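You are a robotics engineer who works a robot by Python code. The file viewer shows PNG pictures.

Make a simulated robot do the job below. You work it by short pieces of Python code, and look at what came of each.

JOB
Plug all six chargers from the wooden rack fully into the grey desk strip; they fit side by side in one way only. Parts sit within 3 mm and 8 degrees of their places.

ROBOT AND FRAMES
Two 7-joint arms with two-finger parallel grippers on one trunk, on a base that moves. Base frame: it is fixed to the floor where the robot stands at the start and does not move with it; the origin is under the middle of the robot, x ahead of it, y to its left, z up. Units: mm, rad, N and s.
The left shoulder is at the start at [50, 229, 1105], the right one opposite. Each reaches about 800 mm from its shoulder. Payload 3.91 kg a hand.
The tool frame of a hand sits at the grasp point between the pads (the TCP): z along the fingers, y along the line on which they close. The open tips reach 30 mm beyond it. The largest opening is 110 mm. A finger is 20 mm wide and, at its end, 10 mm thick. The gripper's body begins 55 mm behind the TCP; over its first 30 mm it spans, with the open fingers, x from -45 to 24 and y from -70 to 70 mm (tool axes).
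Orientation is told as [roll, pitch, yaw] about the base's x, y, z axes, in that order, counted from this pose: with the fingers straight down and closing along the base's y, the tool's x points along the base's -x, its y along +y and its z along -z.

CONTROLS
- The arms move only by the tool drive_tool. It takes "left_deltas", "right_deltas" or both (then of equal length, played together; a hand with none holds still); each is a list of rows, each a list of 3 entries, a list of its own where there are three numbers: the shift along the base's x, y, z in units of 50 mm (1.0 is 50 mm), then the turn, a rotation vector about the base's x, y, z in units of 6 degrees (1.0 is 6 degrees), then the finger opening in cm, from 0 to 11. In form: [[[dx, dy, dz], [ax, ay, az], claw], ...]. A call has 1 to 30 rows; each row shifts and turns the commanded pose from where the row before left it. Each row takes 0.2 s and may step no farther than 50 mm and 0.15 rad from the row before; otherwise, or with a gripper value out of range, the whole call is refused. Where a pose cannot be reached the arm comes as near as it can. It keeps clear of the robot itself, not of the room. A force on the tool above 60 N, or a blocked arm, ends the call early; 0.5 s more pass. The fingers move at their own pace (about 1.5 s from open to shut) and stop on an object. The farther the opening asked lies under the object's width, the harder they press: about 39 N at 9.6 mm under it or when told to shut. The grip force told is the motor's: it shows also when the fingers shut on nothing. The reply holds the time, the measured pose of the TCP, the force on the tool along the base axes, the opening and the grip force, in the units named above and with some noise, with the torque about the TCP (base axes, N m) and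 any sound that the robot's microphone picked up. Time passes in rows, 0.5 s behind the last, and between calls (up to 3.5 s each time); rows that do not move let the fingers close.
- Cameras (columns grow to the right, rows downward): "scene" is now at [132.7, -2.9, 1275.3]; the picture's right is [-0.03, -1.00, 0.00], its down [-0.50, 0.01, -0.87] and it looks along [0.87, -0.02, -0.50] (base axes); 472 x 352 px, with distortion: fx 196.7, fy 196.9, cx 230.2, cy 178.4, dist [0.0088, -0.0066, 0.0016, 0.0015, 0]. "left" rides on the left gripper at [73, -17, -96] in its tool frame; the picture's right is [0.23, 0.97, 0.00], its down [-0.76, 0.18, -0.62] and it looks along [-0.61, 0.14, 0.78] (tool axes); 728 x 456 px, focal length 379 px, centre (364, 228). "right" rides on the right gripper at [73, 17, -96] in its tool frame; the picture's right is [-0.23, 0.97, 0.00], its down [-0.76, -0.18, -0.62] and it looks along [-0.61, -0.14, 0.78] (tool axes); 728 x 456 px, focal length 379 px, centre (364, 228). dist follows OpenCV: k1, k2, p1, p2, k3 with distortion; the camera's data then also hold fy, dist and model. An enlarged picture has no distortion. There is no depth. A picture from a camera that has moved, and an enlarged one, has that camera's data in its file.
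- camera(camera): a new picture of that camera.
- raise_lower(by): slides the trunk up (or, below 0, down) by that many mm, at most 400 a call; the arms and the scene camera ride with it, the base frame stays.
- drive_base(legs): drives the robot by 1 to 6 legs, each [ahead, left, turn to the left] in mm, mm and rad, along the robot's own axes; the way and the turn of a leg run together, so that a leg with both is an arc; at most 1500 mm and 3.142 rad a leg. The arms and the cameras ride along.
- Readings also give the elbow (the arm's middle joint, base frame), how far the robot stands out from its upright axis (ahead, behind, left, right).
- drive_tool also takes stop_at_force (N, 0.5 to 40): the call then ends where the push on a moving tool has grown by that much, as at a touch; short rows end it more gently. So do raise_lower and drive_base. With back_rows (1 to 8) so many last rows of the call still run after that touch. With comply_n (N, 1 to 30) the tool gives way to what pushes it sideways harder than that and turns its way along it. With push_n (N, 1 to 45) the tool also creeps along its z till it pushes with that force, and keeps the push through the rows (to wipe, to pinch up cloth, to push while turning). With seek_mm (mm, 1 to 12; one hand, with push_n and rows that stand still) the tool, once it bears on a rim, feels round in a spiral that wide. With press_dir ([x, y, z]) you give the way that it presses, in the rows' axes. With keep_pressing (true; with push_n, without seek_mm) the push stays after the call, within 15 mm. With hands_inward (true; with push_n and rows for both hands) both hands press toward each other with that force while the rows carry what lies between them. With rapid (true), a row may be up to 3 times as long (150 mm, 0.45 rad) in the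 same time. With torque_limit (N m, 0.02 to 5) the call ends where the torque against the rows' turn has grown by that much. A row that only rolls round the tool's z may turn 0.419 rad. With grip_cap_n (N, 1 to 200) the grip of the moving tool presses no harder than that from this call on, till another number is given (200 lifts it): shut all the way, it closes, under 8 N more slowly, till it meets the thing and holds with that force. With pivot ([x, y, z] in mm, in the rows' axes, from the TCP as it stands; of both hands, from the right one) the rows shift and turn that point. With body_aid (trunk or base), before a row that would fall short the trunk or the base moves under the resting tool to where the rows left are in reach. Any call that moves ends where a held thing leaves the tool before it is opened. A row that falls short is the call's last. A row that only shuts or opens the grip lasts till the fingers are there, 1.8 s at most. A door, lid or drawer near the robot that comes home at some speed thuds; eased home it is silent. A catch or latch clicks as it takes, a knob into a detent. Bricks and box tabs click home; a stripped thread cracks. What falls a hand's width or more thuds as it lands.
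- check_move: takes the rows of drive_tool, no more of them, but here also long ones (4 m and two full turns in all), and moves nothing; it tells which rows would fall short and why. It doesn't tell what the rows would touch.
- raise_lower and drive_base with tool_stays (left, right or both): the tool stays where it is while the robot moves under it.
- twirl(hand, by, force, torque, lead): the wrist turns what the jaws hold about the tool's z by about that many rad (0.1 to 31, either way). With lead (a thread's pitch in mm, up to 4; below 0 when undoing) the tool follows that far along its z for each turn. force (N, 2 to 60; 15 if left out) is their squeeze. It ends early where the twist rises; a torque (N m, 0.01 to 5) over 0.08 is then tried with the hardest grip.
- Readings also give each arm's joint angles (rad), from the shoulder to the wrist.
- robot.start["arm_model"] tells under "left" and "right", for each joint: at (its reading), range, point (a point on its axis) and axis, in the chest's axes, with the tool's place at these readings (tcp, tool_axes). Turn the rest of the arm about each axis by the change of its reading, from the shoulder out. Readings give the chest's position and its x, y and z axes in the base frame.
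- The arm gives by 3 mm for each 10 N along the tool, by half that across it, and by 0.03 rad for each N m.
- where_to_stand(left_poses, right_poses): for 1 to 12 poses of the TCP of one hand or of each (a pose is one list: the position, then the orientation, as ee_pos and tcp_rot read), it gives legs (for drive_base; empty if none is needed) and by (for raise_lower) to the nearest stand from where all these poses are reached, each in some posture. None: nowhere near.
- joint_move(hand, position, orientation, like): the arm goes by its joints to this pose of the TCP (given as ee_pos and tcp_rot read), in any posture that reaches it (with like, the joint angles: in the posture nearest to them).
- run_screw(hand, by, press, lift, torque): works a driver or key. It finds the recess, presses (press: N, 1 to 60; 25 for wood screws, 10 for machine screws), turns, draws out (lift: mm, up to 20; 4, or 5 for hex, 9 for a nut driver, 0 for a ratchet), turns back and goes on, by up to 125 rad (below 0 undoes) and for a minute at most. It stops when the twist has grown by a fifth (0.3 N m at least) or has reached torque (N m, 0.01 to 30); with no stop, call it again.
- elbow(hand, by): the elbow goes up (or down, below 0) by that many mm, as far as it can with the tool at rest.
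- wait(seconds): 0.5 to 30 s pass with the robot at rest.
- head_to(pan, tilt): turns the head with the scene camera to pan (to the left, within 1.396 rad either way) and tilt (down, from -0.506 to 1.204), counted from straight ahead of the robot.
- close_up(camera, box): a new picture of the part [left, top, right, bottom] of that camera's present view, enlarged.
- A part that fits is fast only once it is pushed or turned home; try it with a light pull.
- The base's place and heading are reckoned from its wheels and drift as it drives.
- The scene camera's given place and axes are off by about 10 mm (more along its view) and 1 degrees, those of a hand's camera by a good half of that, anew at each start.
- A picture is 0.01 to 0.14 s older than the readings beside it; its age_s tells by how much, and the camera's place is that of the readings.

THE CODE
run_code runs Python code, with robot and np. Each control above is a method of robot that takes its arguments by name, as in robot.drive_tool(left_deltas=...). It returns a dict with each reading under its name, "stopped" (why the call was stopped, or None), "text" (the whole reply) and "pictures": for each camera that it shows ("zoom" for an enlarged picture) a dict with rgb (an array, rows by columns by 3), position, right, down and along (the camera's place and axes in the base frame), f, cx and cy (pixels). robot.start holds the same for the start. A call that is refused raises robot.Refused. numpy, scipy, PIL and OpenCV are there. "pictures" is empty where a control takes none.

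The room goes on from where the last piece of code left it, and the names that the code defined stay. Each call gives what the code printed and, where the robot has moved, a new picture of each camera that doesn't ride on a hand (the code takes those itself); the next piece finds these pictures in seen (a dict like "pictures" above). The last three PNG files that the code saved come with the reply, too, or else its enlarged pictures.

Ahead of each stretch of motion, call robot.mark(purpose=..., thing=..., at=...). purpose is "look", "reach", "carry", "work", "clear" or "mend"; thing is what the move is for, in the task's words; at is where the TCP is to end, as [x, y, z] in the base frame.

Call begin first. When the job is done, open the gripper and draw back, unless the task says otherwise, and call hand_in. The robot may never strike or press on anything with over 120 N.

Request:
begin()

```text
The code runs in /workdir/runs/start0.
clock: 0.0
left_ee_pos: [410.5, 231.8, 1049.2]
left_tcp_rot: [0.002, 0.0, 0.001]
left_wrist_force: [0.4, -0.7, 0.3]
left_torque: [0.0, -0.05, 0.0]
left_grip_width: 110.0
left_grasp_force: 0.1
left_joint angles: [1.775, 0.937, -1.384, 1.915, -1.332, 1.855, -2.117]
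left_elbow: [245.8, 466.5, 1150.4]
right_ee_pos: [374.8, -180.3, 1097.3]
right_tcp_rot: [0.002, 0.001, 0.001]
right_wrist_force: [0.4, 0.7, -0.2]
right_torque: [-0.02, 0.02, -0.02]
right_grip_width: 110.1
right_grasp_force: 0.0
right_joint angles: [1.742, 0.771, -1.155, 1.95, -1.232, 2.011, -1.862]
right_elbow: [281.1, -430.9, 1152.0]
trunk travel left (down, up): [-325.0, 178.0]
robot x, y, heading: [-1.0, 0.4, -0.0]
stands out: [457.0, 295.0, 533.0, 500.0]
chest position: [0.1, 0.0, 1104.5]
chest axes: [[1.0, 0.0, 0.0], [0.0, 1.0, 0.0], [0.0, 0.0, 1.0]]
head pan, tilt: [-0.028, 0.524]
at 0 s; pictures: scene
```

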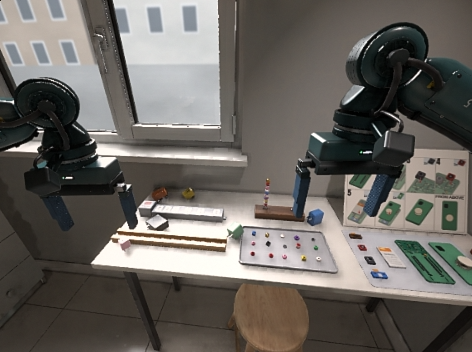

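```python
from PIL import Image
import json
print({k:(v if k not in('pictures',) else None) for k,v in robot.start.items()})
r=robot.close_up(camera='scene',box=[100,175,260,275])
z=r['pictures']['zoom']; print({k:v for k,v in z.items() if k!='rgb'}, z['rgb'].shape)
Image.fromarray(z['rgb']).save('a.png')
r=robot.camera(camera='left'); z=r['pictures']['left']; Image.fromarray(z['rgb']).save('b.png');print({k:v for k,v in z.items() if k!='rgb'})
r=robot.camera(camera='right'); z=r['pictures']['right']; Image.fromarray(z['rgb']).save('c.png');print({k:v for k,v in z.items() if k!='rgb'})
```

```text
{'stopped': None, 'text': 'clock: 0.0\nleft_ee_pos: [410.5, 231.8, 1049.2]\nleft_tcp_rot: [0.002, 0.0, 0.001]\nleft_wrist_force: [0.4, -0.7, 0.3]\nleft_torque: [0.0, -0.05, 0.0]\nleft_grip_width: 110.0\nleft_grasp_force: 0.1\nleft_joint angles: [1.775, 0.937, -1.384, 1.915, -1.332, 1.855, -2.117]\nleft_elbow: [245.8, 466.5, 1150.4]\nright_ee_pos: [374.8, -180.3, 1097.3]\nright_tcp_rot: [0.002, 0.001, 0.001]\nright_wrist_force: [0.4, 0.7, -0.2]\nright_torque: [-0.02, 0.02, -0.02]\nright_grip_width: 110.1\nright_grasp_force: 0.0\nright_joint angles: [1.742, 0.771, -1.155, 1.95, -1.232, 2.011, -1.862]\nright_elbow: [281.1, -430.9, 1152.0]\ntrunk travel left (down, up): [-325.0, 178.0]\nrobot x, y, heading: [-1.0, 0.4, -0.0]\nstands out: [457.0, 295.0, 533.0, 500.0]\nchest position: [0.1, 0.0, 1104.5]\nchest axes: [[1.0, 0.0, 0.0], [0.0, 1.0, 0.0], [0.0, 0.0, 1.0]]\nhead pan, tilt: [-0.028, 0.524]', 'clock': 0.0, 'left_ee_pos': [410.5, 231.8, 1049.2], 'left_tcp_rot': [0.002, 0.0, 0.001], 'left_wrist_force': [0.4, -0.7, 0.3], 'left_torque': [0.0, -0.05, 0.0], 'left_grip_width': 110.0, 'left_grasp_force': 0.1, 'left_joint angles': [1.775, 0.937, -1.384, 1.915, -1.332, 1.855, -2.117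], 'left_elbow': [245.8, 466.5, 1150.4], 'right_ee_pos': [374.8, -180.3, 1097.3], 'right_tcp_rot': [0.002, 0.001, 0.001], 'right_wrist_force': [0.4, 0.7, -0.2], 'right_torque': [-0.02, 0.02, -0.02], 'right_grip_width': 110.1, 'right_grasp_force': 0.0, 'right_joint angles': [1.742, 0.771, -1.155, 1.95, -1.232, 2.011, -1.862], 'right_elbow': [281.1, -430.9, 1152.0], 'trunk travel left (down, up)': [-325.0, 178.0], 'robot x, y, heading': [-1.0, 0.4, -0.0], 'stands out': [457.0, 295.0, 533.0, 500.0], 'chest position': [0.1, 0.0, 1104.5], 'chest axes': [[1.0, 0.0, 0.0], [0.0, 1.0, 0.0], [0.0, 0.0, 1.0]], 'head pan, tilt': [-0.028, 0.524], 'pictures': None, 'arm_model': {'left': {'at': [1.77448, 0.93707, -1.38352, 1.91428, -1.33169, 1.85598, -2.11761], 'range': [[-1.15192, 2.96706], [-0.40143, 2.56563], [-2.56563, 2.56563], [0.03491, 2.51327], [-2.86234, 2.86234], [-2.00713, 2.00713], [-3.00197, 3.00197]], 'point': [[50.0, 164.6, 0.0], [50.0, 229.0, 0.0], [103.9, 303.9, 11.1], [244.5, 467.2, 44.0], [308.4, 399.8, 75.6], [410.2, 232.7, 133.2], [410.3, 232.6, 78.2]], 'axis': [[0.0, -1.0, 0.0], [-0.2022, 0.0, 0.9793], [-0.5799, -0.8058, -0.1198], [0.3456, -0.1102, -0.9319], [-0.4993, 0.8192, -0.2821], [0.8538, 0.5206, 0.0009], [-0.0011, 0.0002, 1.0]], 'slides': [False, False, False, False, False, False, False], 'tcp': [410.4, 232.6, -56.8], 'tool_axes': [[-1.0, -0.0008, -0.0011], [-0.0008, 1.0, -0.0002], [0.0011, -0.0002, -1.0]]}, 'right': {'at': [1.74166, 0.77231, -1.15576, 1.94883, -1.2329, 2.00992, -1.86262], 'range': [[-1.15192, 2.96706], [-0.40143, 2.56563], [-2.56563, 2.56563], [0.03491, 2.51327], [-2.86234, 2.86234], [-2.00713, 2.00713], [-3.00197, 3.00197]], 'point': [[50.0, -164.6, 0.0], [50.0, -229.0, 0.0], [115.6, -293.9, 11.3], [280.0, -432.2, 47.9], [322.3, -357.1, 94.7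], [375.4, -180.3, 181.4], [375.4, -180.3, 126.4]], 'axis': [[0.0, -1.0, 0.0], [0.17, 0.0, -0.9854], [0.7059, -0.6978, 0.1218], [-0.4328, -0.2888, 0.8539], [0.2605, 0.8668, 0.4252], [-0.9577, 0.2878, 0.0001], [-0.0001, 0.0, -1.0]], 'slides': [False, False, False, False, False, False, False], 'tcp': [375.4, -180.3, -8.6], 'tool_axes': [[-1.0, 0.0001, 0.0001], [0.0001, 1.0, 0.0], [-0.0001, 0.0, -1.0]]}}}
{'position': array([ 132.7,   -2.9, 1275.3]), 'right': array([-0.0277, -0.9996,  0.    ]), 'down': array([-0.5005,  0.0139, -0.8656]), 'along': array([ 0.8653, -0.024 , -0.5007]), 'f': 580.3, 'cx': 384.1, 'cy': 38.7, 'age_s': 0.109} (351, 472, 3)
{'position': array([ 337.7,  214.9, 1144.5]), 'right': array([-0.2278,  0.9737, -0.0012]), 'down': array([0.76  , 0.1785, 0.625 ]), 'along': array([ 0.6088,  0.1414, -0.7806]), 'f': 379.0, 'cx': 364.0, 'cy': 228.0, 'age_s': 0.087}
{'position': array([ 302.9, -164.3, 1191.2]), 'right': array([ 2.287e-01,  9.735e-01, -5.000e-04]), 'down': array([ 0.7616, -0.1786,  0.623 ]), 'along': array([ 0.6063, -0.1428, -0.7823]), 'f': 379.0, 'cx': 364.0, 'cy': 228.0, 'age_s': 0.095}
at 0 s; pictures: a.png, b.png, c.png
```

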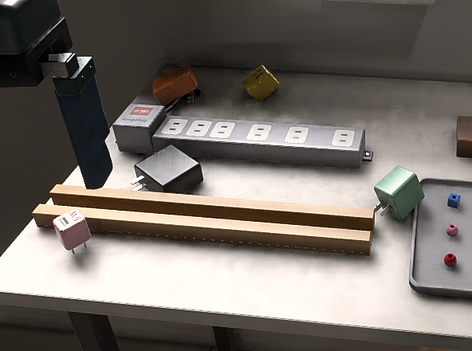

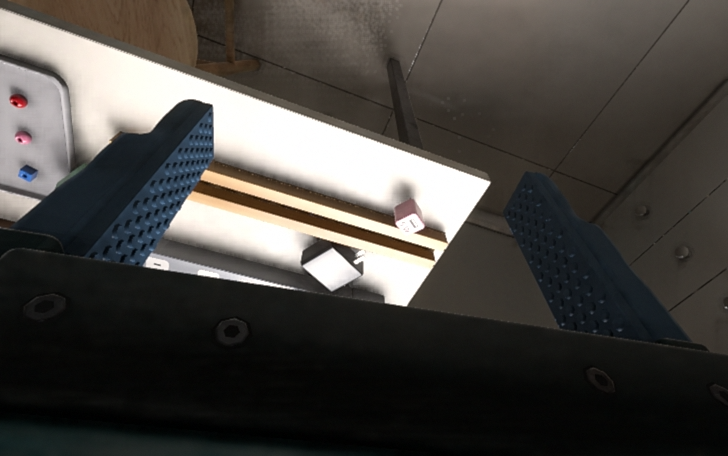

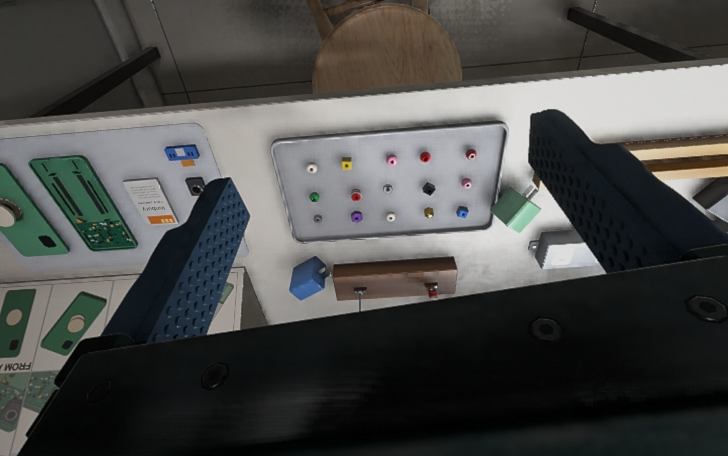

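```python
def zoom(cam,box,name=None,up=2):
    r=robot.close_up(camera=cam,box=box)
    z=r['pictures']['zoom']
    if name:
        im=Image.fromarray(z['rgb'])
        if up!=1: im=im.resize((int(im.width*up),int(im.height*up)),Image.LANCZOS)
        im.save(name)
    return z
z1=zoom('scene',[105,180,185,260],'a.png',2.5)
z2=zoom('scene',[175,180,255,260],'b.png',2.5)
z3=zoom('scene',[245,170,335,250],'c.png',2.5)
```

```text
at 0 s; pictures: a.png, b.png, c.png
```

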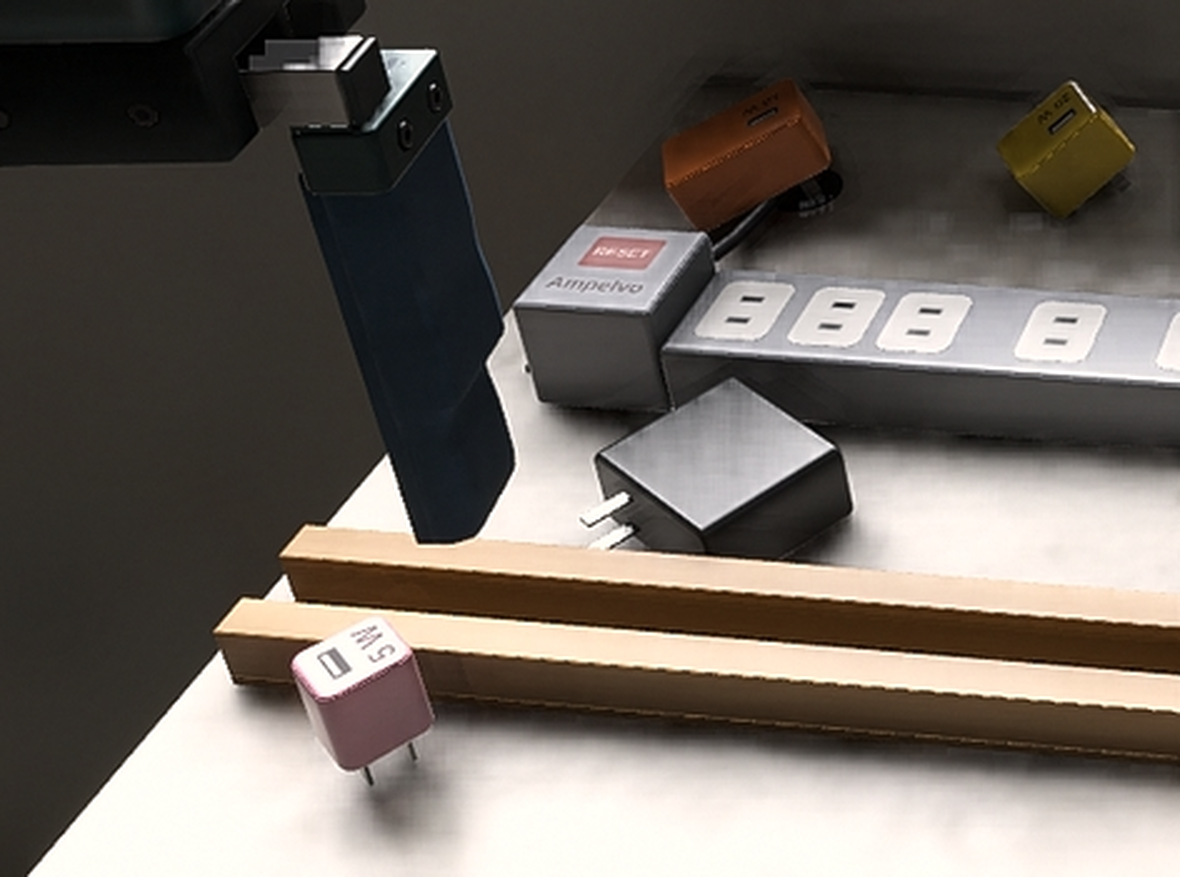

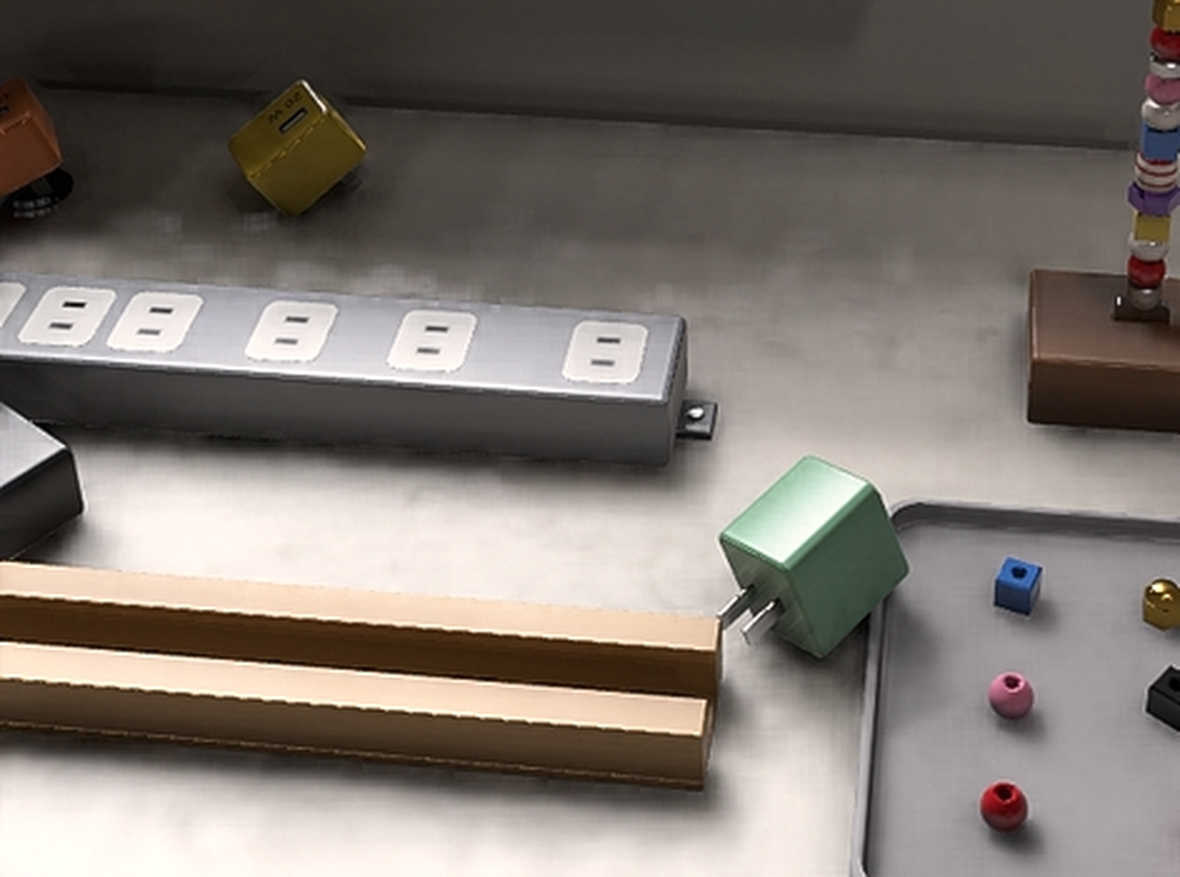

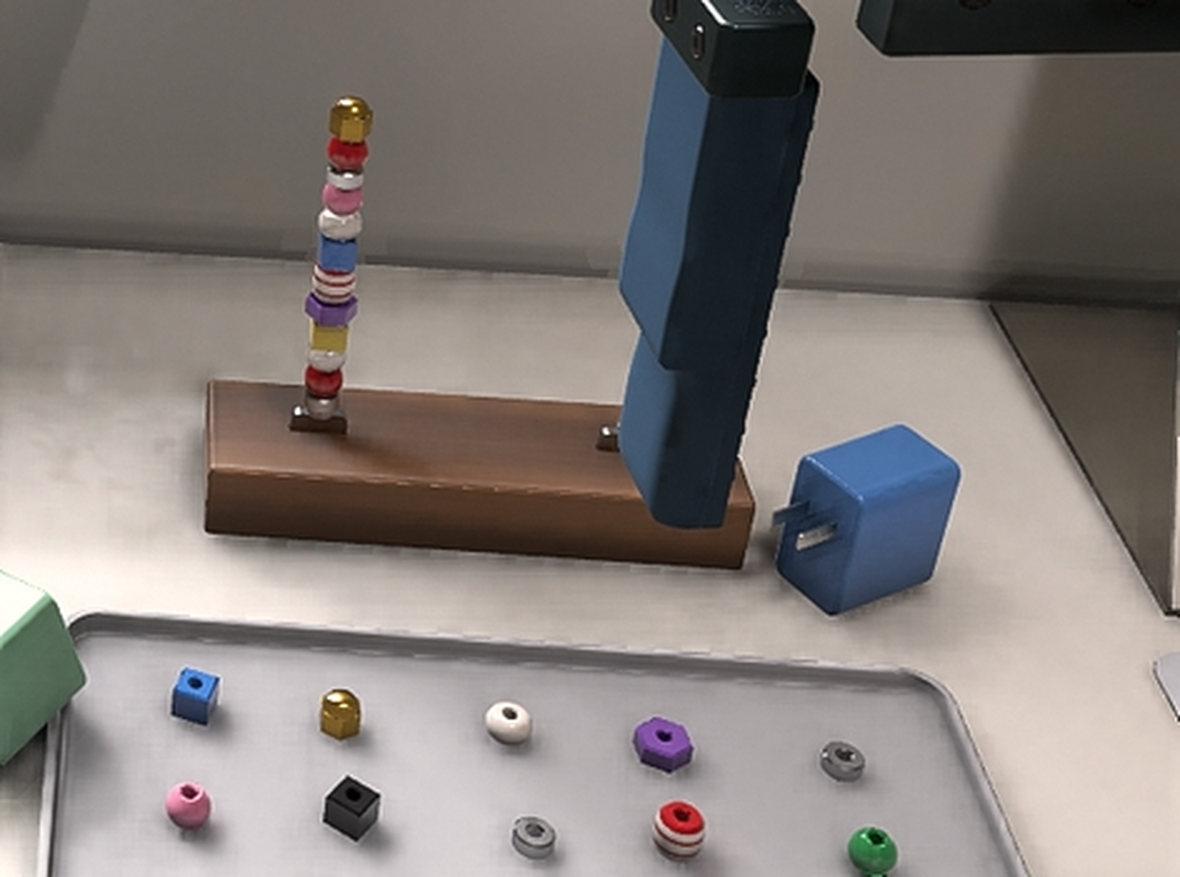

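```python
r=robot.wait(seconds=1.0); print(r['text'])
z1=zoom('scene',[100,170,220,260],'a.png',2.5)
z2=zoom('scene',[215,170,335,260],'b.png',2.5)
```

```text
clock: 1.0
left_ee_pos: [410.5, 231.8, 1049.2]
left_tcp_rot: [0.002, 0.0, 0.001]
left_wrist_force: [0.4, 0.3, -0.2]
left_mean force: [0.23, -0.02, -0.29]
left_torque: [0.01, -0.05, 0.03]
left_grip_width: 110.0
left_grasp_force: 0.0
left_joint angles: [1.775, 0.937, -1.384, 1.915, -1.332, 1.855, -2.117]
left_elbow: [245.8, 466.5, 1150.4]
right_ee_pos: [374.8, -180.3, 1097.3]
right_tcp_rot: [0.002, 0.001, 0.001]
right_wrist_force: [0.3, 0.0, -0.7]
right_mean force: [0.13, 0.24, -0.21]
right_torque: [-0.04, -0.02, -0.04]
right_grip_width: 110.1
right_grasp_force: 0.2
right_joint angles: [1.742, 0.771, -1.155, 1.95, -1.232, 2.011, -1.862]
right_elbow: [281.1, -430.9, 1152.0]
trunk travel left (down, up): [-325.0, 178.0]
robot x, y, heading: [-1.0, 0.4, -0.0]
stands out: [457.0, 295.0, 533.0, 500.0]
chest position: [0.1, 0.0, 1104.5]
chest axes: [[1.0, 0.0, 0.0], [0.0, 1.0, 0.0], [0.0, 0.0, 1.0]]
head pan, tilt: [-0.028, 0.524]
at 1 s; pictures: scene, a.png, b.png
```

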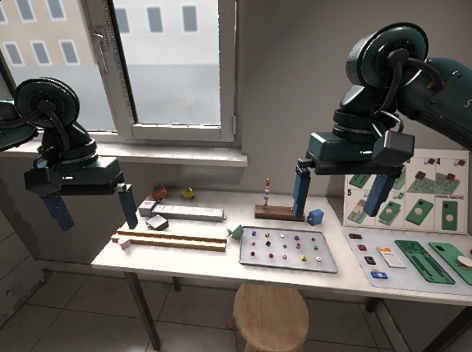

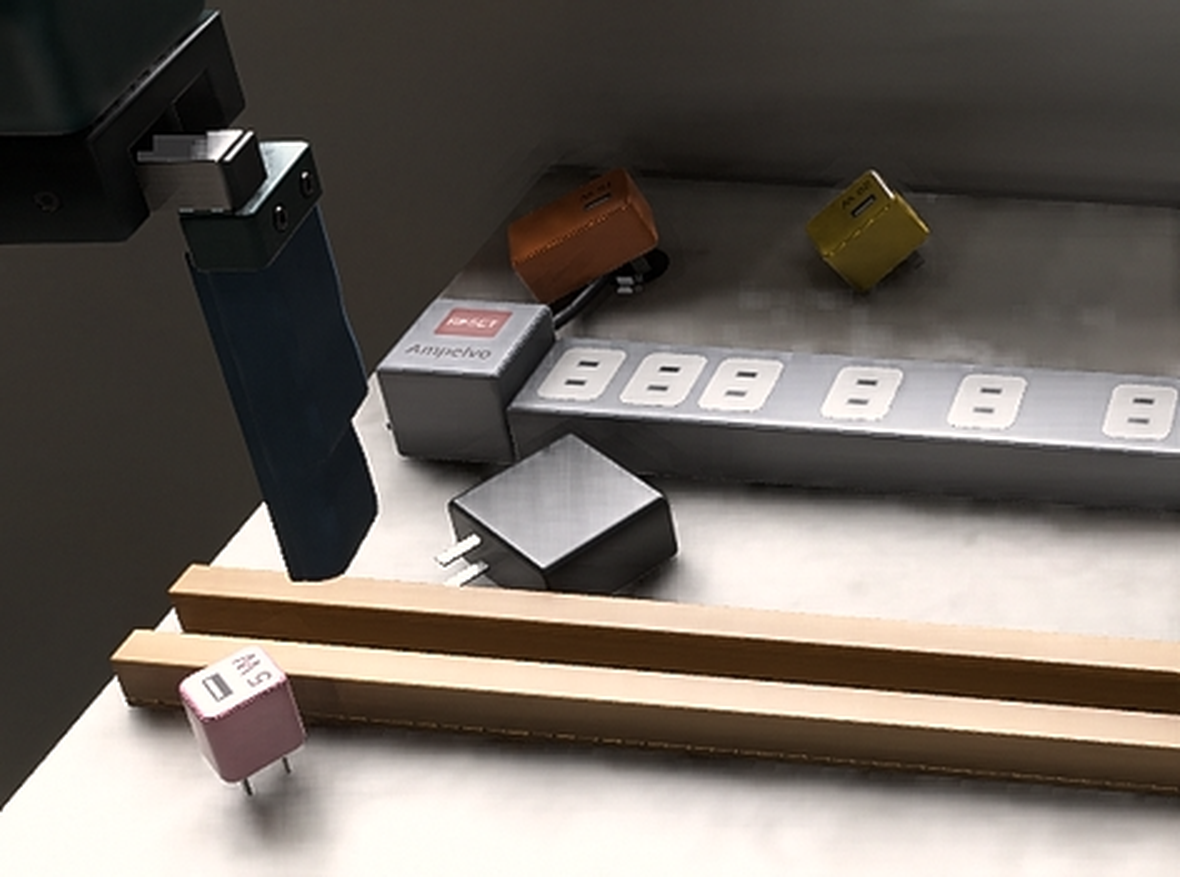

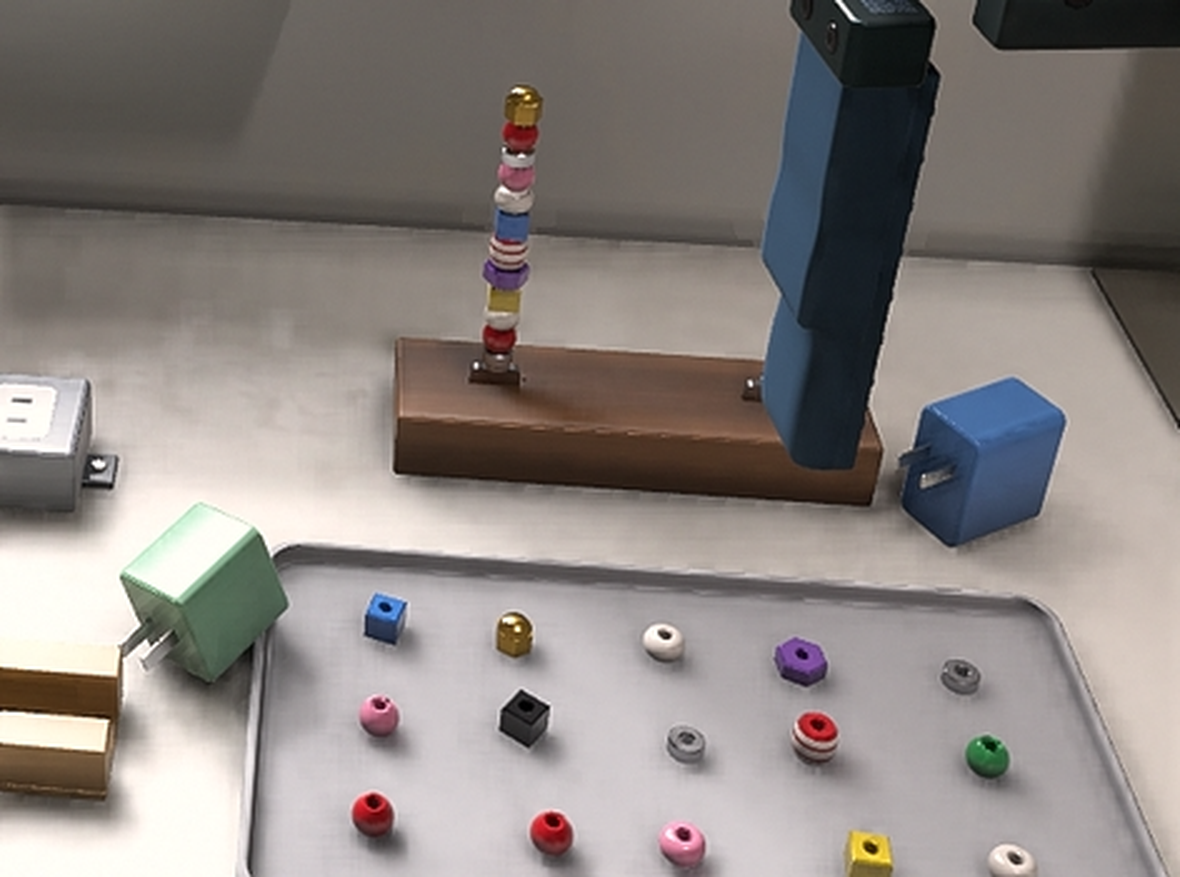

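```python
import cv2, pickle, os
from scipy.spatial.transform import Rotation as Rot
from scipy.optimize import least_squares
np.set_printoptions(precision=2,suppress=True,linewidth=160)
SIZE={'scene':(472,352),'left':(728,456),'right':(728,456)}
def mosaic(cam,box,k=6):
    W,H=SIZE[cam]; l,t,r,b=box
    tw,th=W/k,H/k
    f0,cx0,cy0=(196.7,230.2,178.4) if cam=='scene' else (379.,364.,228.)
    f=f0*k; cx=(cx0-l)*k; cy=(cy0-t)*k
    ow,oh=int((r-l)*k),int((b-t)*k)
    out=np.zeros((oh,ow,3),np.float32); wt=np.zeros((oh,ow),np.float32)
    nx=max(1,int(np.ceil((r-l-tw)/(tw*0.88)))+1); ny=max(1,int(np.ceil((b-t-th)/(th*0.88)))+1)
    for x in (np.linspace(l,r-tw,nx) if nx>1 else [(l+r-tw)/2]):
        for y in (np.linspace(t,b-th,ny) if ny>1 else [(t+b-th)/2]):
            x_=min(max(0,x),W-tw); y_=min(max(0,y),H-th)
            z=robot.close_up(camera=cam,box=[float(x_),float(y_),float(x_+tw),float(y_+th)])['pictures']['zoom']
            s=f/z['f']
            M=np.array([[s,0,cx-s*z['cx']],[0,s,cy-s*z['cy']]])
            h,w=z['rgb'].shape[:2]
            ww=np.minimum.outer(np.minimum(np.arange(h)+.5,h-np.arange(h)-.5),np.minimum(np.arange(w)+.5,w-np.arange(w)-.5)).astype(np.float32)**2
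            a=cv2.warpAffine(z['rgb'].astype(np.float32),M,(ow,oh),flags=cv2.INTER_CUBIC,borderMode=cv2.BORDER_REPLICATE)
            w_=cv2.warpAffine(ww,M,(ow,oh))
            out+=a*w_[...,None]; wt+=w_
    rgb=np.clip(out/np.maximum(wt,1e-6)[...,None],0,255).astype(np.uint8)
    return dict(rgb=rgb,position=np.array(z['position'],float),right=np.array(z['right'],float),down=np.array(z['down'],float),along=np.array(z['along'],float),f=f,cx=cx,cy=cy,cam=cam)
def ray(p,u,v):
    d=p['along']+p['right']*(u-p['cx'])/p['f']+p['down']*(v-p['cy'])/p['f']
    return p['position'],d/np.linalg.norm(d)
def proj(p,X):
    X=np.asarray(X,float)-p['position']; z=X@p['along']
    return np.stack([p['cx']+p['f']*(X@p['right'])/z,p['cy']+p['f']*(X@p['down'])/z],-1)
def onz(p,u,v,z):
    o,d=ray(p,u,v); return o+d*(z-o[2])/d[2]
def tri(*obs):
    A=np.zeros((3,3));b=np.zeros(3);rs=[]
    for p,u,v in obs:
        o,d=ray(p,u,v);P=np.eye(3)-np.outer(d,d);A+=P;b+=P@o;rs.append((o,P))
    X=np.linalg.solve(A,b); return X,[round(float(np.linalg.norm(P@(X-o))),2) for o,P in rs]
def crop(p,box,s=1.0):
    l,t,r,b=[int(x) for x in box]; q=dict(p)
    M=np.array([[s,0,-l*s],[0,s,-t*s]],float)
    q['rgb']=cv2.warpAffine(p['rgb'],M,(int((r-l)*s),int((b-t)*s)),flags=cv2.INTER_CUBIC)
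    q['f']=p['f']*s;q['cx']=(p['cx']-l)*s;q['cy']=(p['cy']-t)*s
    return q
def save(p,name,gamma=1.0,grid=0):
    im=(p['rgb'] if isinstance(p,dict) else p).copy()
    if gamma!=1: im=(255*(im/255.)**gamma).astype(np.uint8)
    if grid:
        for x in range(0,im.shape[1],grid):
            cv2.line(im,(x,0),(x,8),(255,0,0),1);cv2.putText(im,str(x),(x+2,18),0,0.4,(255,0,0),1)
        for y in range(0,im.shape[0],grid):
            cv2.line(im,(0,y),(8,y),(255,0,0),1);cv2.putText(im,str(y),(10,y+4),0,0.4,(255,0,0),1)
    Image.fromarray(im).save(name)
import time;t=time.time()
S0=mosaic('scene',[85,170,335,290]); print(time.time()-t)
L0=mosaic('left',[130,130,500,320],4)
R0=mosaic('right',[260,110,728,330],3)
save(S0,'a.png',0.8);save(L0,'b.png');save(R0,'c.png')
print(S0['rgb'].shape,L0['rgb'].shape,R0['rgb'].shape,time.time()-t)
```

```text
8.702465295791626
(720, 1500, 3) (760, 1480, 3) (660, 1404, 3) 22.288354635238647
at 1 s; pictures: a.png, b.png, c.png
```

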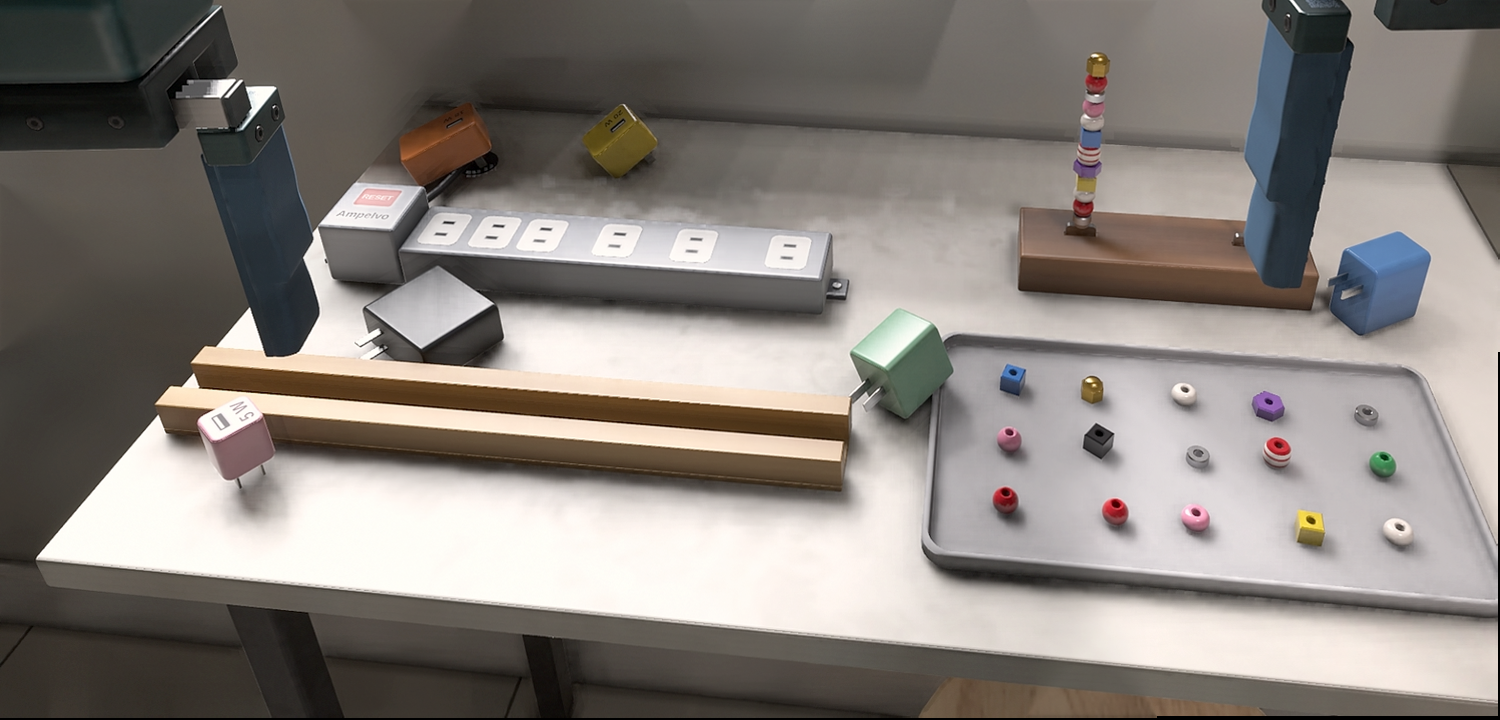

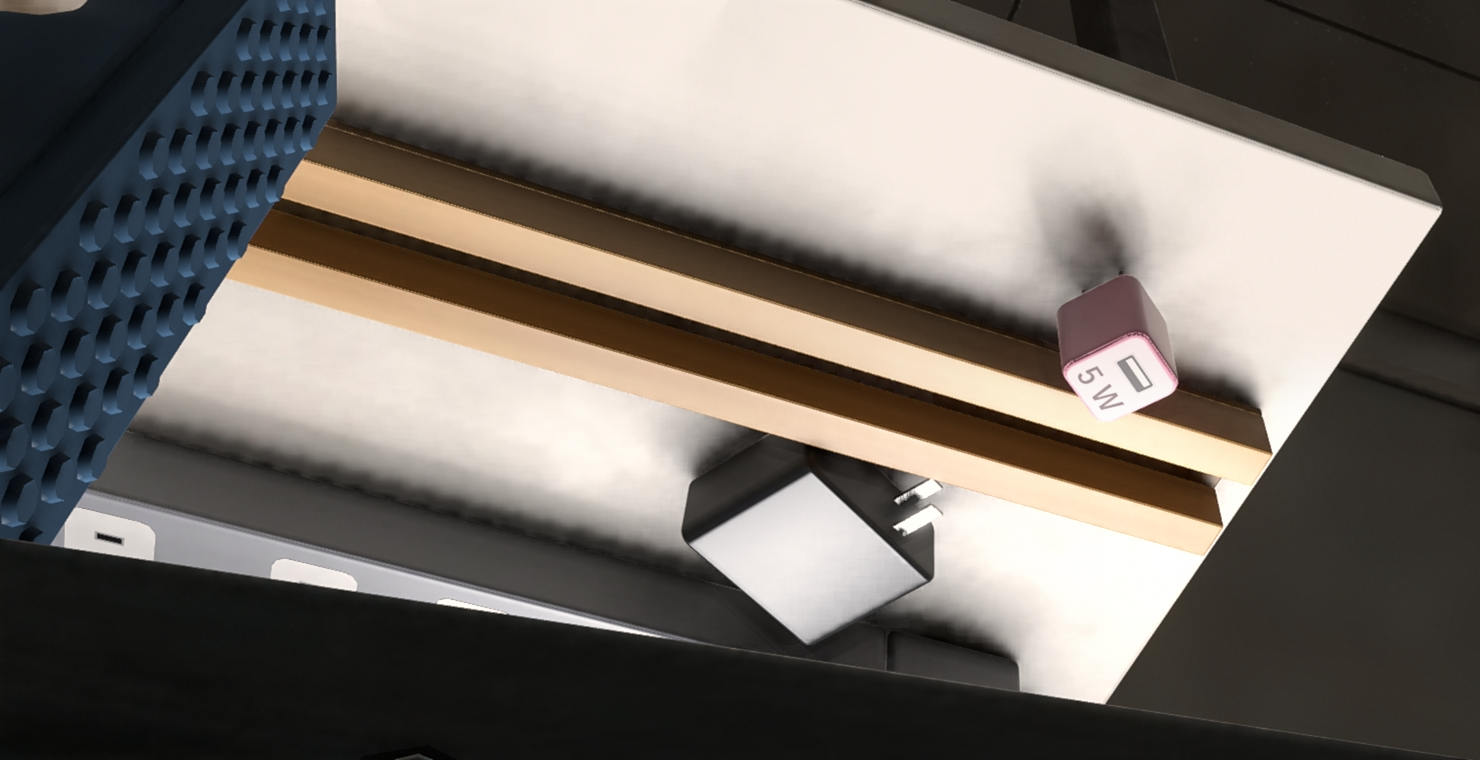

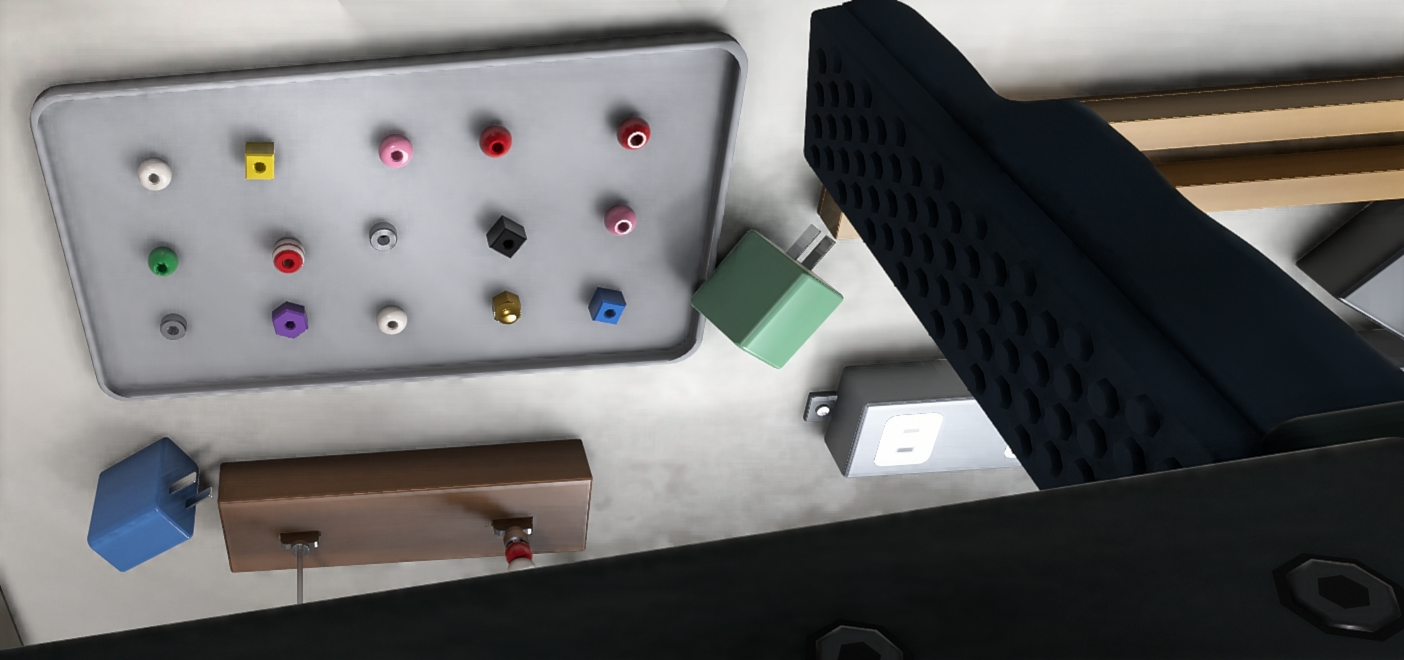

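```python
P={'tablecorner':[(S0,36,558),(L0,1442,209)],
'rail1':[(S0,156,405),(L0,1271,455)],'rail2':[(S0,170,386),(L0,1254,486)],'rail3':[(S0,191,362),(L0,1223,526)],'rail4':[(S0,205,346),(L0,1204,555)],
'railfoot':[(S0,167,433),(L0,1260,409)],
'bk1':[(S0,363,311),(L0,931,579)],'bk2':[(S0,425,352),(L0,811,472)],'bk3':[(S0,496,305),(L0,686,538)],'bk4':[(S0,438,266),(L0,809,645)],
'pinkusb':[(S0,221,422),(L0,1134,374)],'pinkprong':[(S0,240,487),(L0,1121,271)],
'screw':[(S0,838,285),(R0,822,410)],'bluebead':[(S0,1013,373),(R0,609,313)],'white':[(S0,1399,527),(R0,153,178)],
'slot6n':[(S0,787,257),(R0,911,431)],'slot6f':[(S0,790,245),(R0,905,450)],
'gr1':[(S0,890,368),(R0,799,275)],'gr2':[(S0,900,308),(R0,779,368)],'gr3':[(S0,851,353),(R0,843,296)],'gr4':[(S0,907,418),(R0,750,229)],'gr5':[(S0,954,371),(R0,692,299)],
'bl1':[(S0,1406,233),(R0,122,570)],'bl2':[(S0,1364,335),(R0,166,437)],
'wood':[(S0,1019,290),(R0,582,439)],
}
for k,v in P.items(): print(k,*tri(*v))
```

```text
tablecorner [554.5  432.45 724.65] [0.78, 0.78]
rail1 [656.11 413.61 733.9 ] [2.35, 2.35]
rail2 [671.9  413.07 733.51] [2.33, 2.33]
rail3 [689.63 407.31 736.88] [3.02, 3.02]
rail4 [705.25 405.75 736.17] [3.65, 3.65]
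railfoot [652.25 411.35 713.6 ] [2.02, 2.02]
bk1 [711.92 302.59 761.18] [6.51, 6.51]
bk2 [673.46 252.22 760.65] [5.49, 5.49]
bk3 [701.7  214.94 772.25] [5.69, 5.69]
bk4 [747.61 265.04 767.77] [7.1, 7.1]
pinkusb [603.13 340.61 774.59] [1.96, 1.96]
pinkprong [594.16 337.66 732.39] [1.72, 1.72]
screw [741.96   3.35 744.65] [3.15, 3.15]
bluebead [ 646.57 -101.33  755.29] [1.88, 1.88]
white [ 530.73 -288.69  754.21] [0.96, 0.96]
slot6n [738.73  36.34 772.38] [3.19, 3.19]
slot6f [752.    34.82 771.73] [3.36, 3.36]
gr1 [616.78 -26.3  790.97] [1.54, 1.54]
gr2 [665.82 -34.12 791.63] [2.36, 2.36]
gr3 [638.73  -4.47 782.37] [2.22, 2.22]
gr4 [614.36 -36.06 754.24] [1.89, 1.89]
gr5 [639.42 -65.01 765.13] [1.84, 1.84]
bl1 [ 748.46 -378.11  773.68] [2.14, 2.14]
bl2 [ 701.9  -342.17  725.42] [0.88, 0.88]
wood [ 742.59 -119.03  736.36] [2.93, 2.93]
at 1 s; pictures: none, as the robot has not moved
```

```python
def corr(p,e):
    # e: 3 rotvec (cam axes, rad) + 3 shift (cam axes)
    Rc=np.stack([p['right'],p['down'],p['along']],1)
    U,_,Vt=np.linalg.svd(Rc);Rc=U@Vt
    R2=Rc@Rot.from_rotvec(e[:3]).as_matrix(); q=dict(p)
    q['position']=p['position']+Rc@e[3:6]; q['right'],q['down'],q['along']=R2.T
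    return q
names=list(P); X0=np.array([tri(*P[k])[0] for k in names])
ci={'scene':0,'left':1,'right':2}
sig=np.array([[.012]*3+[6,6,10],[.007]*3+[3,3,5],[.007]*3+[3,3,5]])
def res(x):
    E=x[:18].reshape(3,6); X=x[18:].reshape(-1,3); r=list((E/sig).ravel())
    for k,Xk in zip(names,X):
        for p,u,v in P[k]:
            r+=list((proj(corr(p,E[ci[p['cam']]]),Xk)-[u,v])/(4 if k[:2] in('bk','gr','bl') else 1.5))
    D=dict(zip(names,X))
    for a,b in [('rail1','rail2'),('rail1','rail3'),('rail1','rail4'),('bk1','bk2'),('bk1','bk3'),('bk1','bk4'),('tablecorner','railfoot'),('tablecorner','wood'),('slot6n','slot6f')]:
        r.append((D[a][2]-D[b][2])/(0.7 if a!='bk1' else 2))
    r.append((np.linalg.norm(D['slot6n']-D['slot6f'])-12.7)/1)
    return np.array(r)
s=least_squares(res,np.r_[np.zeros(18),X0.ravel()],x_scale='jac')
E=s.x[:18].reshape(3,6); print(E[:,:3]*57.3,E[:,3:],s.cost)
for k,X in zip(names,s.x[18:].reshape(-1,3)): print(k,X)
Sa=mosaic('scene',[60,250,400,352],3); save(Sa,'a.png',0.6)
Ra=mosaic('right',[0,0,728,200],2); save(Ra,'b.png',0.6)
La=mosaic('left',[0,0,728,200],2); save(La,'c.png',0.6)
```

```text
[[ 0.74 -0.05 -0.12]
 [ 0.3  -0.02  0.09]
 [-0.08  0.18  0.09]] [[  0.71  -1.71 -10.9 ]
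 [ -0.7   -0.96   3.59]
 [  0.91   0.64  -1.24]] 3.940589050749378
tablecorner [532.5  410.65 761.68]
rail1 [617.05 386.4  781.9 ]
rail2 [630.82 385.74 781.88]
rail3 [649.53 382.2  781.95]
rail4 [663.32 380.53 781.91]
railfoot [615.19 385.53 761.62]
bk1 [689.76 294.42 786.12]
bk2 [652.95 247.03 785.79]
bk3 [690.05 213.05 786.31]
bk4 [730.76 260.67 786.2 ]
pinkusb [578.26 326.38 807.32]
pinkprong [572.79 325.16 764.33]
screw [732.81   2.19 761.67]
bluebead [ 634.2  -100.81  776.94]
white [ 515.36 -278.46  785.46]
slot6n [732.11  35.26 786.47]
slot6f [744.69  33.62 786.44]
gr1 [609.53 -27.34 806.2 ]
gr2 [657.05 -34.98 807.9 ]
gr3 [631.95  -5.6  797.16]
gr4 [606.6  -36.93 771.29]
gr5 [629.42 -65.43 783.91]
bl1 [ 693.77 -347.84  829.41]
bl2 [ 662.65 -321.03  775.13]
wood [ 724.93 -117.65  761.67]
at 1 s; pictures: a.png, b.png, c.png
```

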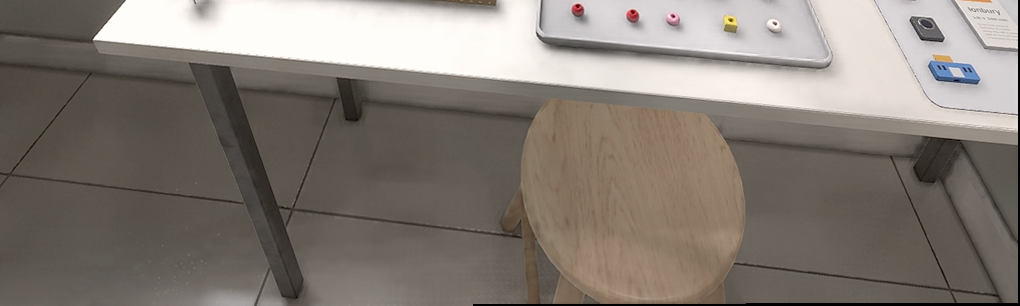

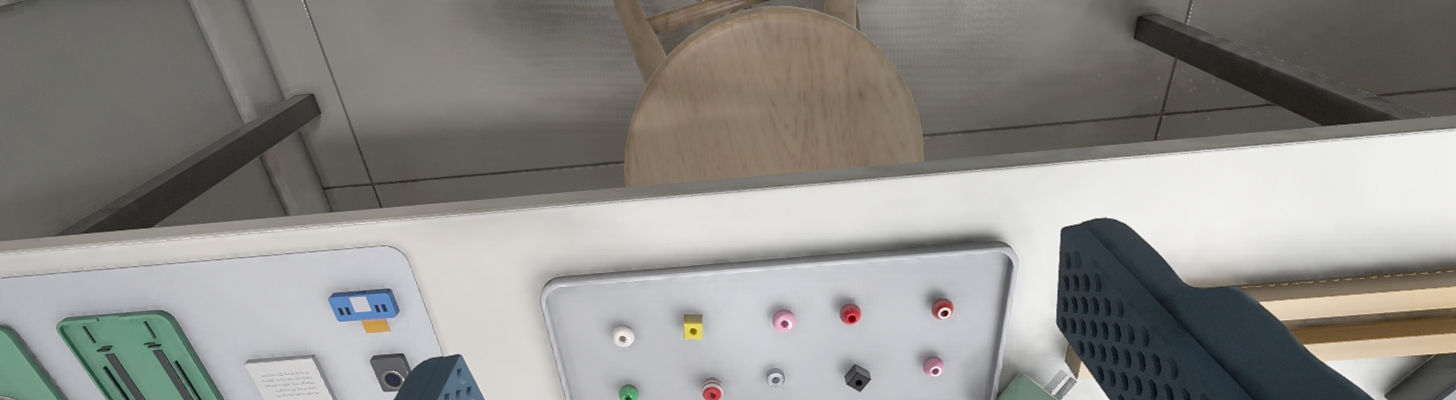

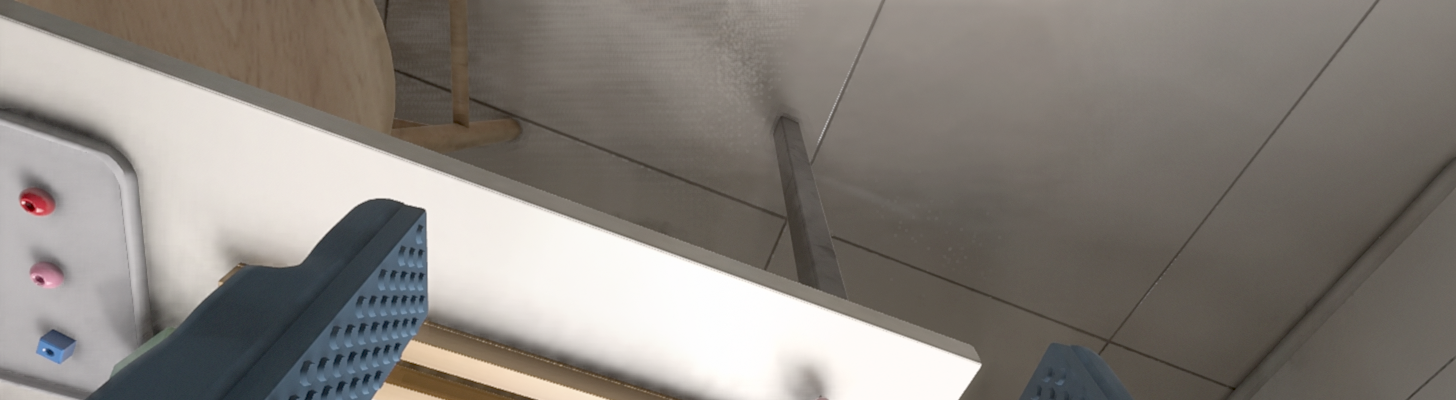

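```python
cS=lambda p:corr(p,E[ci[p['cam']]])
print('leg',onz(cS(Sa),291,297,0),onz(cS(La),787,117,0),onz(cS(Ra),1140,25,0))
print('stool foot',onz(cS(Sa),508,230,0),onz(cS(La),515,130,0))
for z in (450,500,550,600):
    print(z,'S',[onz(cS(Sa),u,v,z)[:2] for u,v in[(521,180),(745,215),(630,303)]],'R',[onz(cS(Ra),u,v,z)[:2] for u,v in[(923,150),(625,175),(780,7)]])
print('stool legs',onz(cS(Ra),628,0,200),onz(cS(Ra),843,0,200))
for n,u,v,z in [('orange',447,145,785),('yellow',620,140,785),('blue',1380,283,782),('green',900,362,790),('s1',446,228,786),('s2',496,232,786),('s3',543,235,786),('s4',618,240,786),('s5',694,246,786),('s6',788,252,786),('tablefar',430,100,761),('tablefar2',1440,160,761),('tablenear',1400,665,761),('rackR',843,440,782),('beadtop',1099,60,900)]:
    print(n,onz(cS(S0),u,v,z))
```

```text
leg [594.13 365.64   0.  ] [603.55 361.23   0.  ] [617.72 353.18   0.  ]
stool foot [686.35 -14.83   0.  ] [708.66 -13.53   0.  ]
450 S [array([545.9 , -29.16]), array([ 497.89, -308.42]), array([ 414.  , -146.34])] R [array([561.57, -31.71]), array([ 519.27, -314.1 ]), array([ 414.68, -141.88])]
500 S [array([520.56, -27.61]), array([ 475.43, -290.09]), array([ 396.58, -137.75])] R [array([544.14, -40.57]), array([ 504.69, -303.95]), array([ 407.15, -143.33])]
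550 S [array([495.22, -26.06]), array([ 452.97, -271.77]), array([ 379.17, -129.16])] R [array([526.72, -49.44]), array([ 490.12, -293.8 ]), array([ 399.62, -144.77])]
600 S [array([469.87, -24.51]), array([ 430.52, -253.44]), array([ 361.75, -120.57])] R [array([509.3, -58.3]), array([ 475.55, -283.65]), array([ 392.09, -146.22])]
stool legs [ 406.3  -300.86  200.  ] [461.84 -63.9  200.  ]
orange [871.63 295.8  785.  ]
yellow [875.32 166.81 785.  ]
blue [ 702.46 -345.57  782.  ]
green [631.44 -33.94 790.  ]
s1 [769.02 267.05 786.  ]
s2 [763.83 232.15 786.  ]
s3 [759.81 199.82 786.  ]
s4 [753.24 148.65 786.  ]
s5 [745.67  97.29 786.  ]
s6 [737.92  34.78 786.  ]
tablefar [975.99 343.84 761.  ]
tablefar2 [ 868.36 -464.43  761.  ]
tablenear [ 458.59 -260.53  761.  ]
rackR [581.42  -0.57 782.  ]
beadtop [ 788.41 -169.86  900.  ]
at 1 s; pictures: none, as the robot has not moved
```

```python
robot.mark(purpose='look',thing='floor and stool in front of the base',at=[410.5,231.8,1049.2])
r=robot.head_to(pan=0.0,tilt=1.0)
S1=mosaic('scene',[0,0,472,352],3); save(S1,'a.png',0.65,100)
print({k:v for k,v in S1.items() if k!='rgb'})
```

```text
{'position': array([ 107.1,   -0.1, 1231.4]), 'right': array([-0., -1.,  0.]), 'down': array([-0.84,  0.  , -0.54]), 'along': array([ 0.54, -0.  , -0.84]), 'f': 590.0999999999999, 'cx': 690.5999999999999, 'cy': 535.2, 'cam': 'scene'}
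at 2 s; pictures: scene, a.png
```

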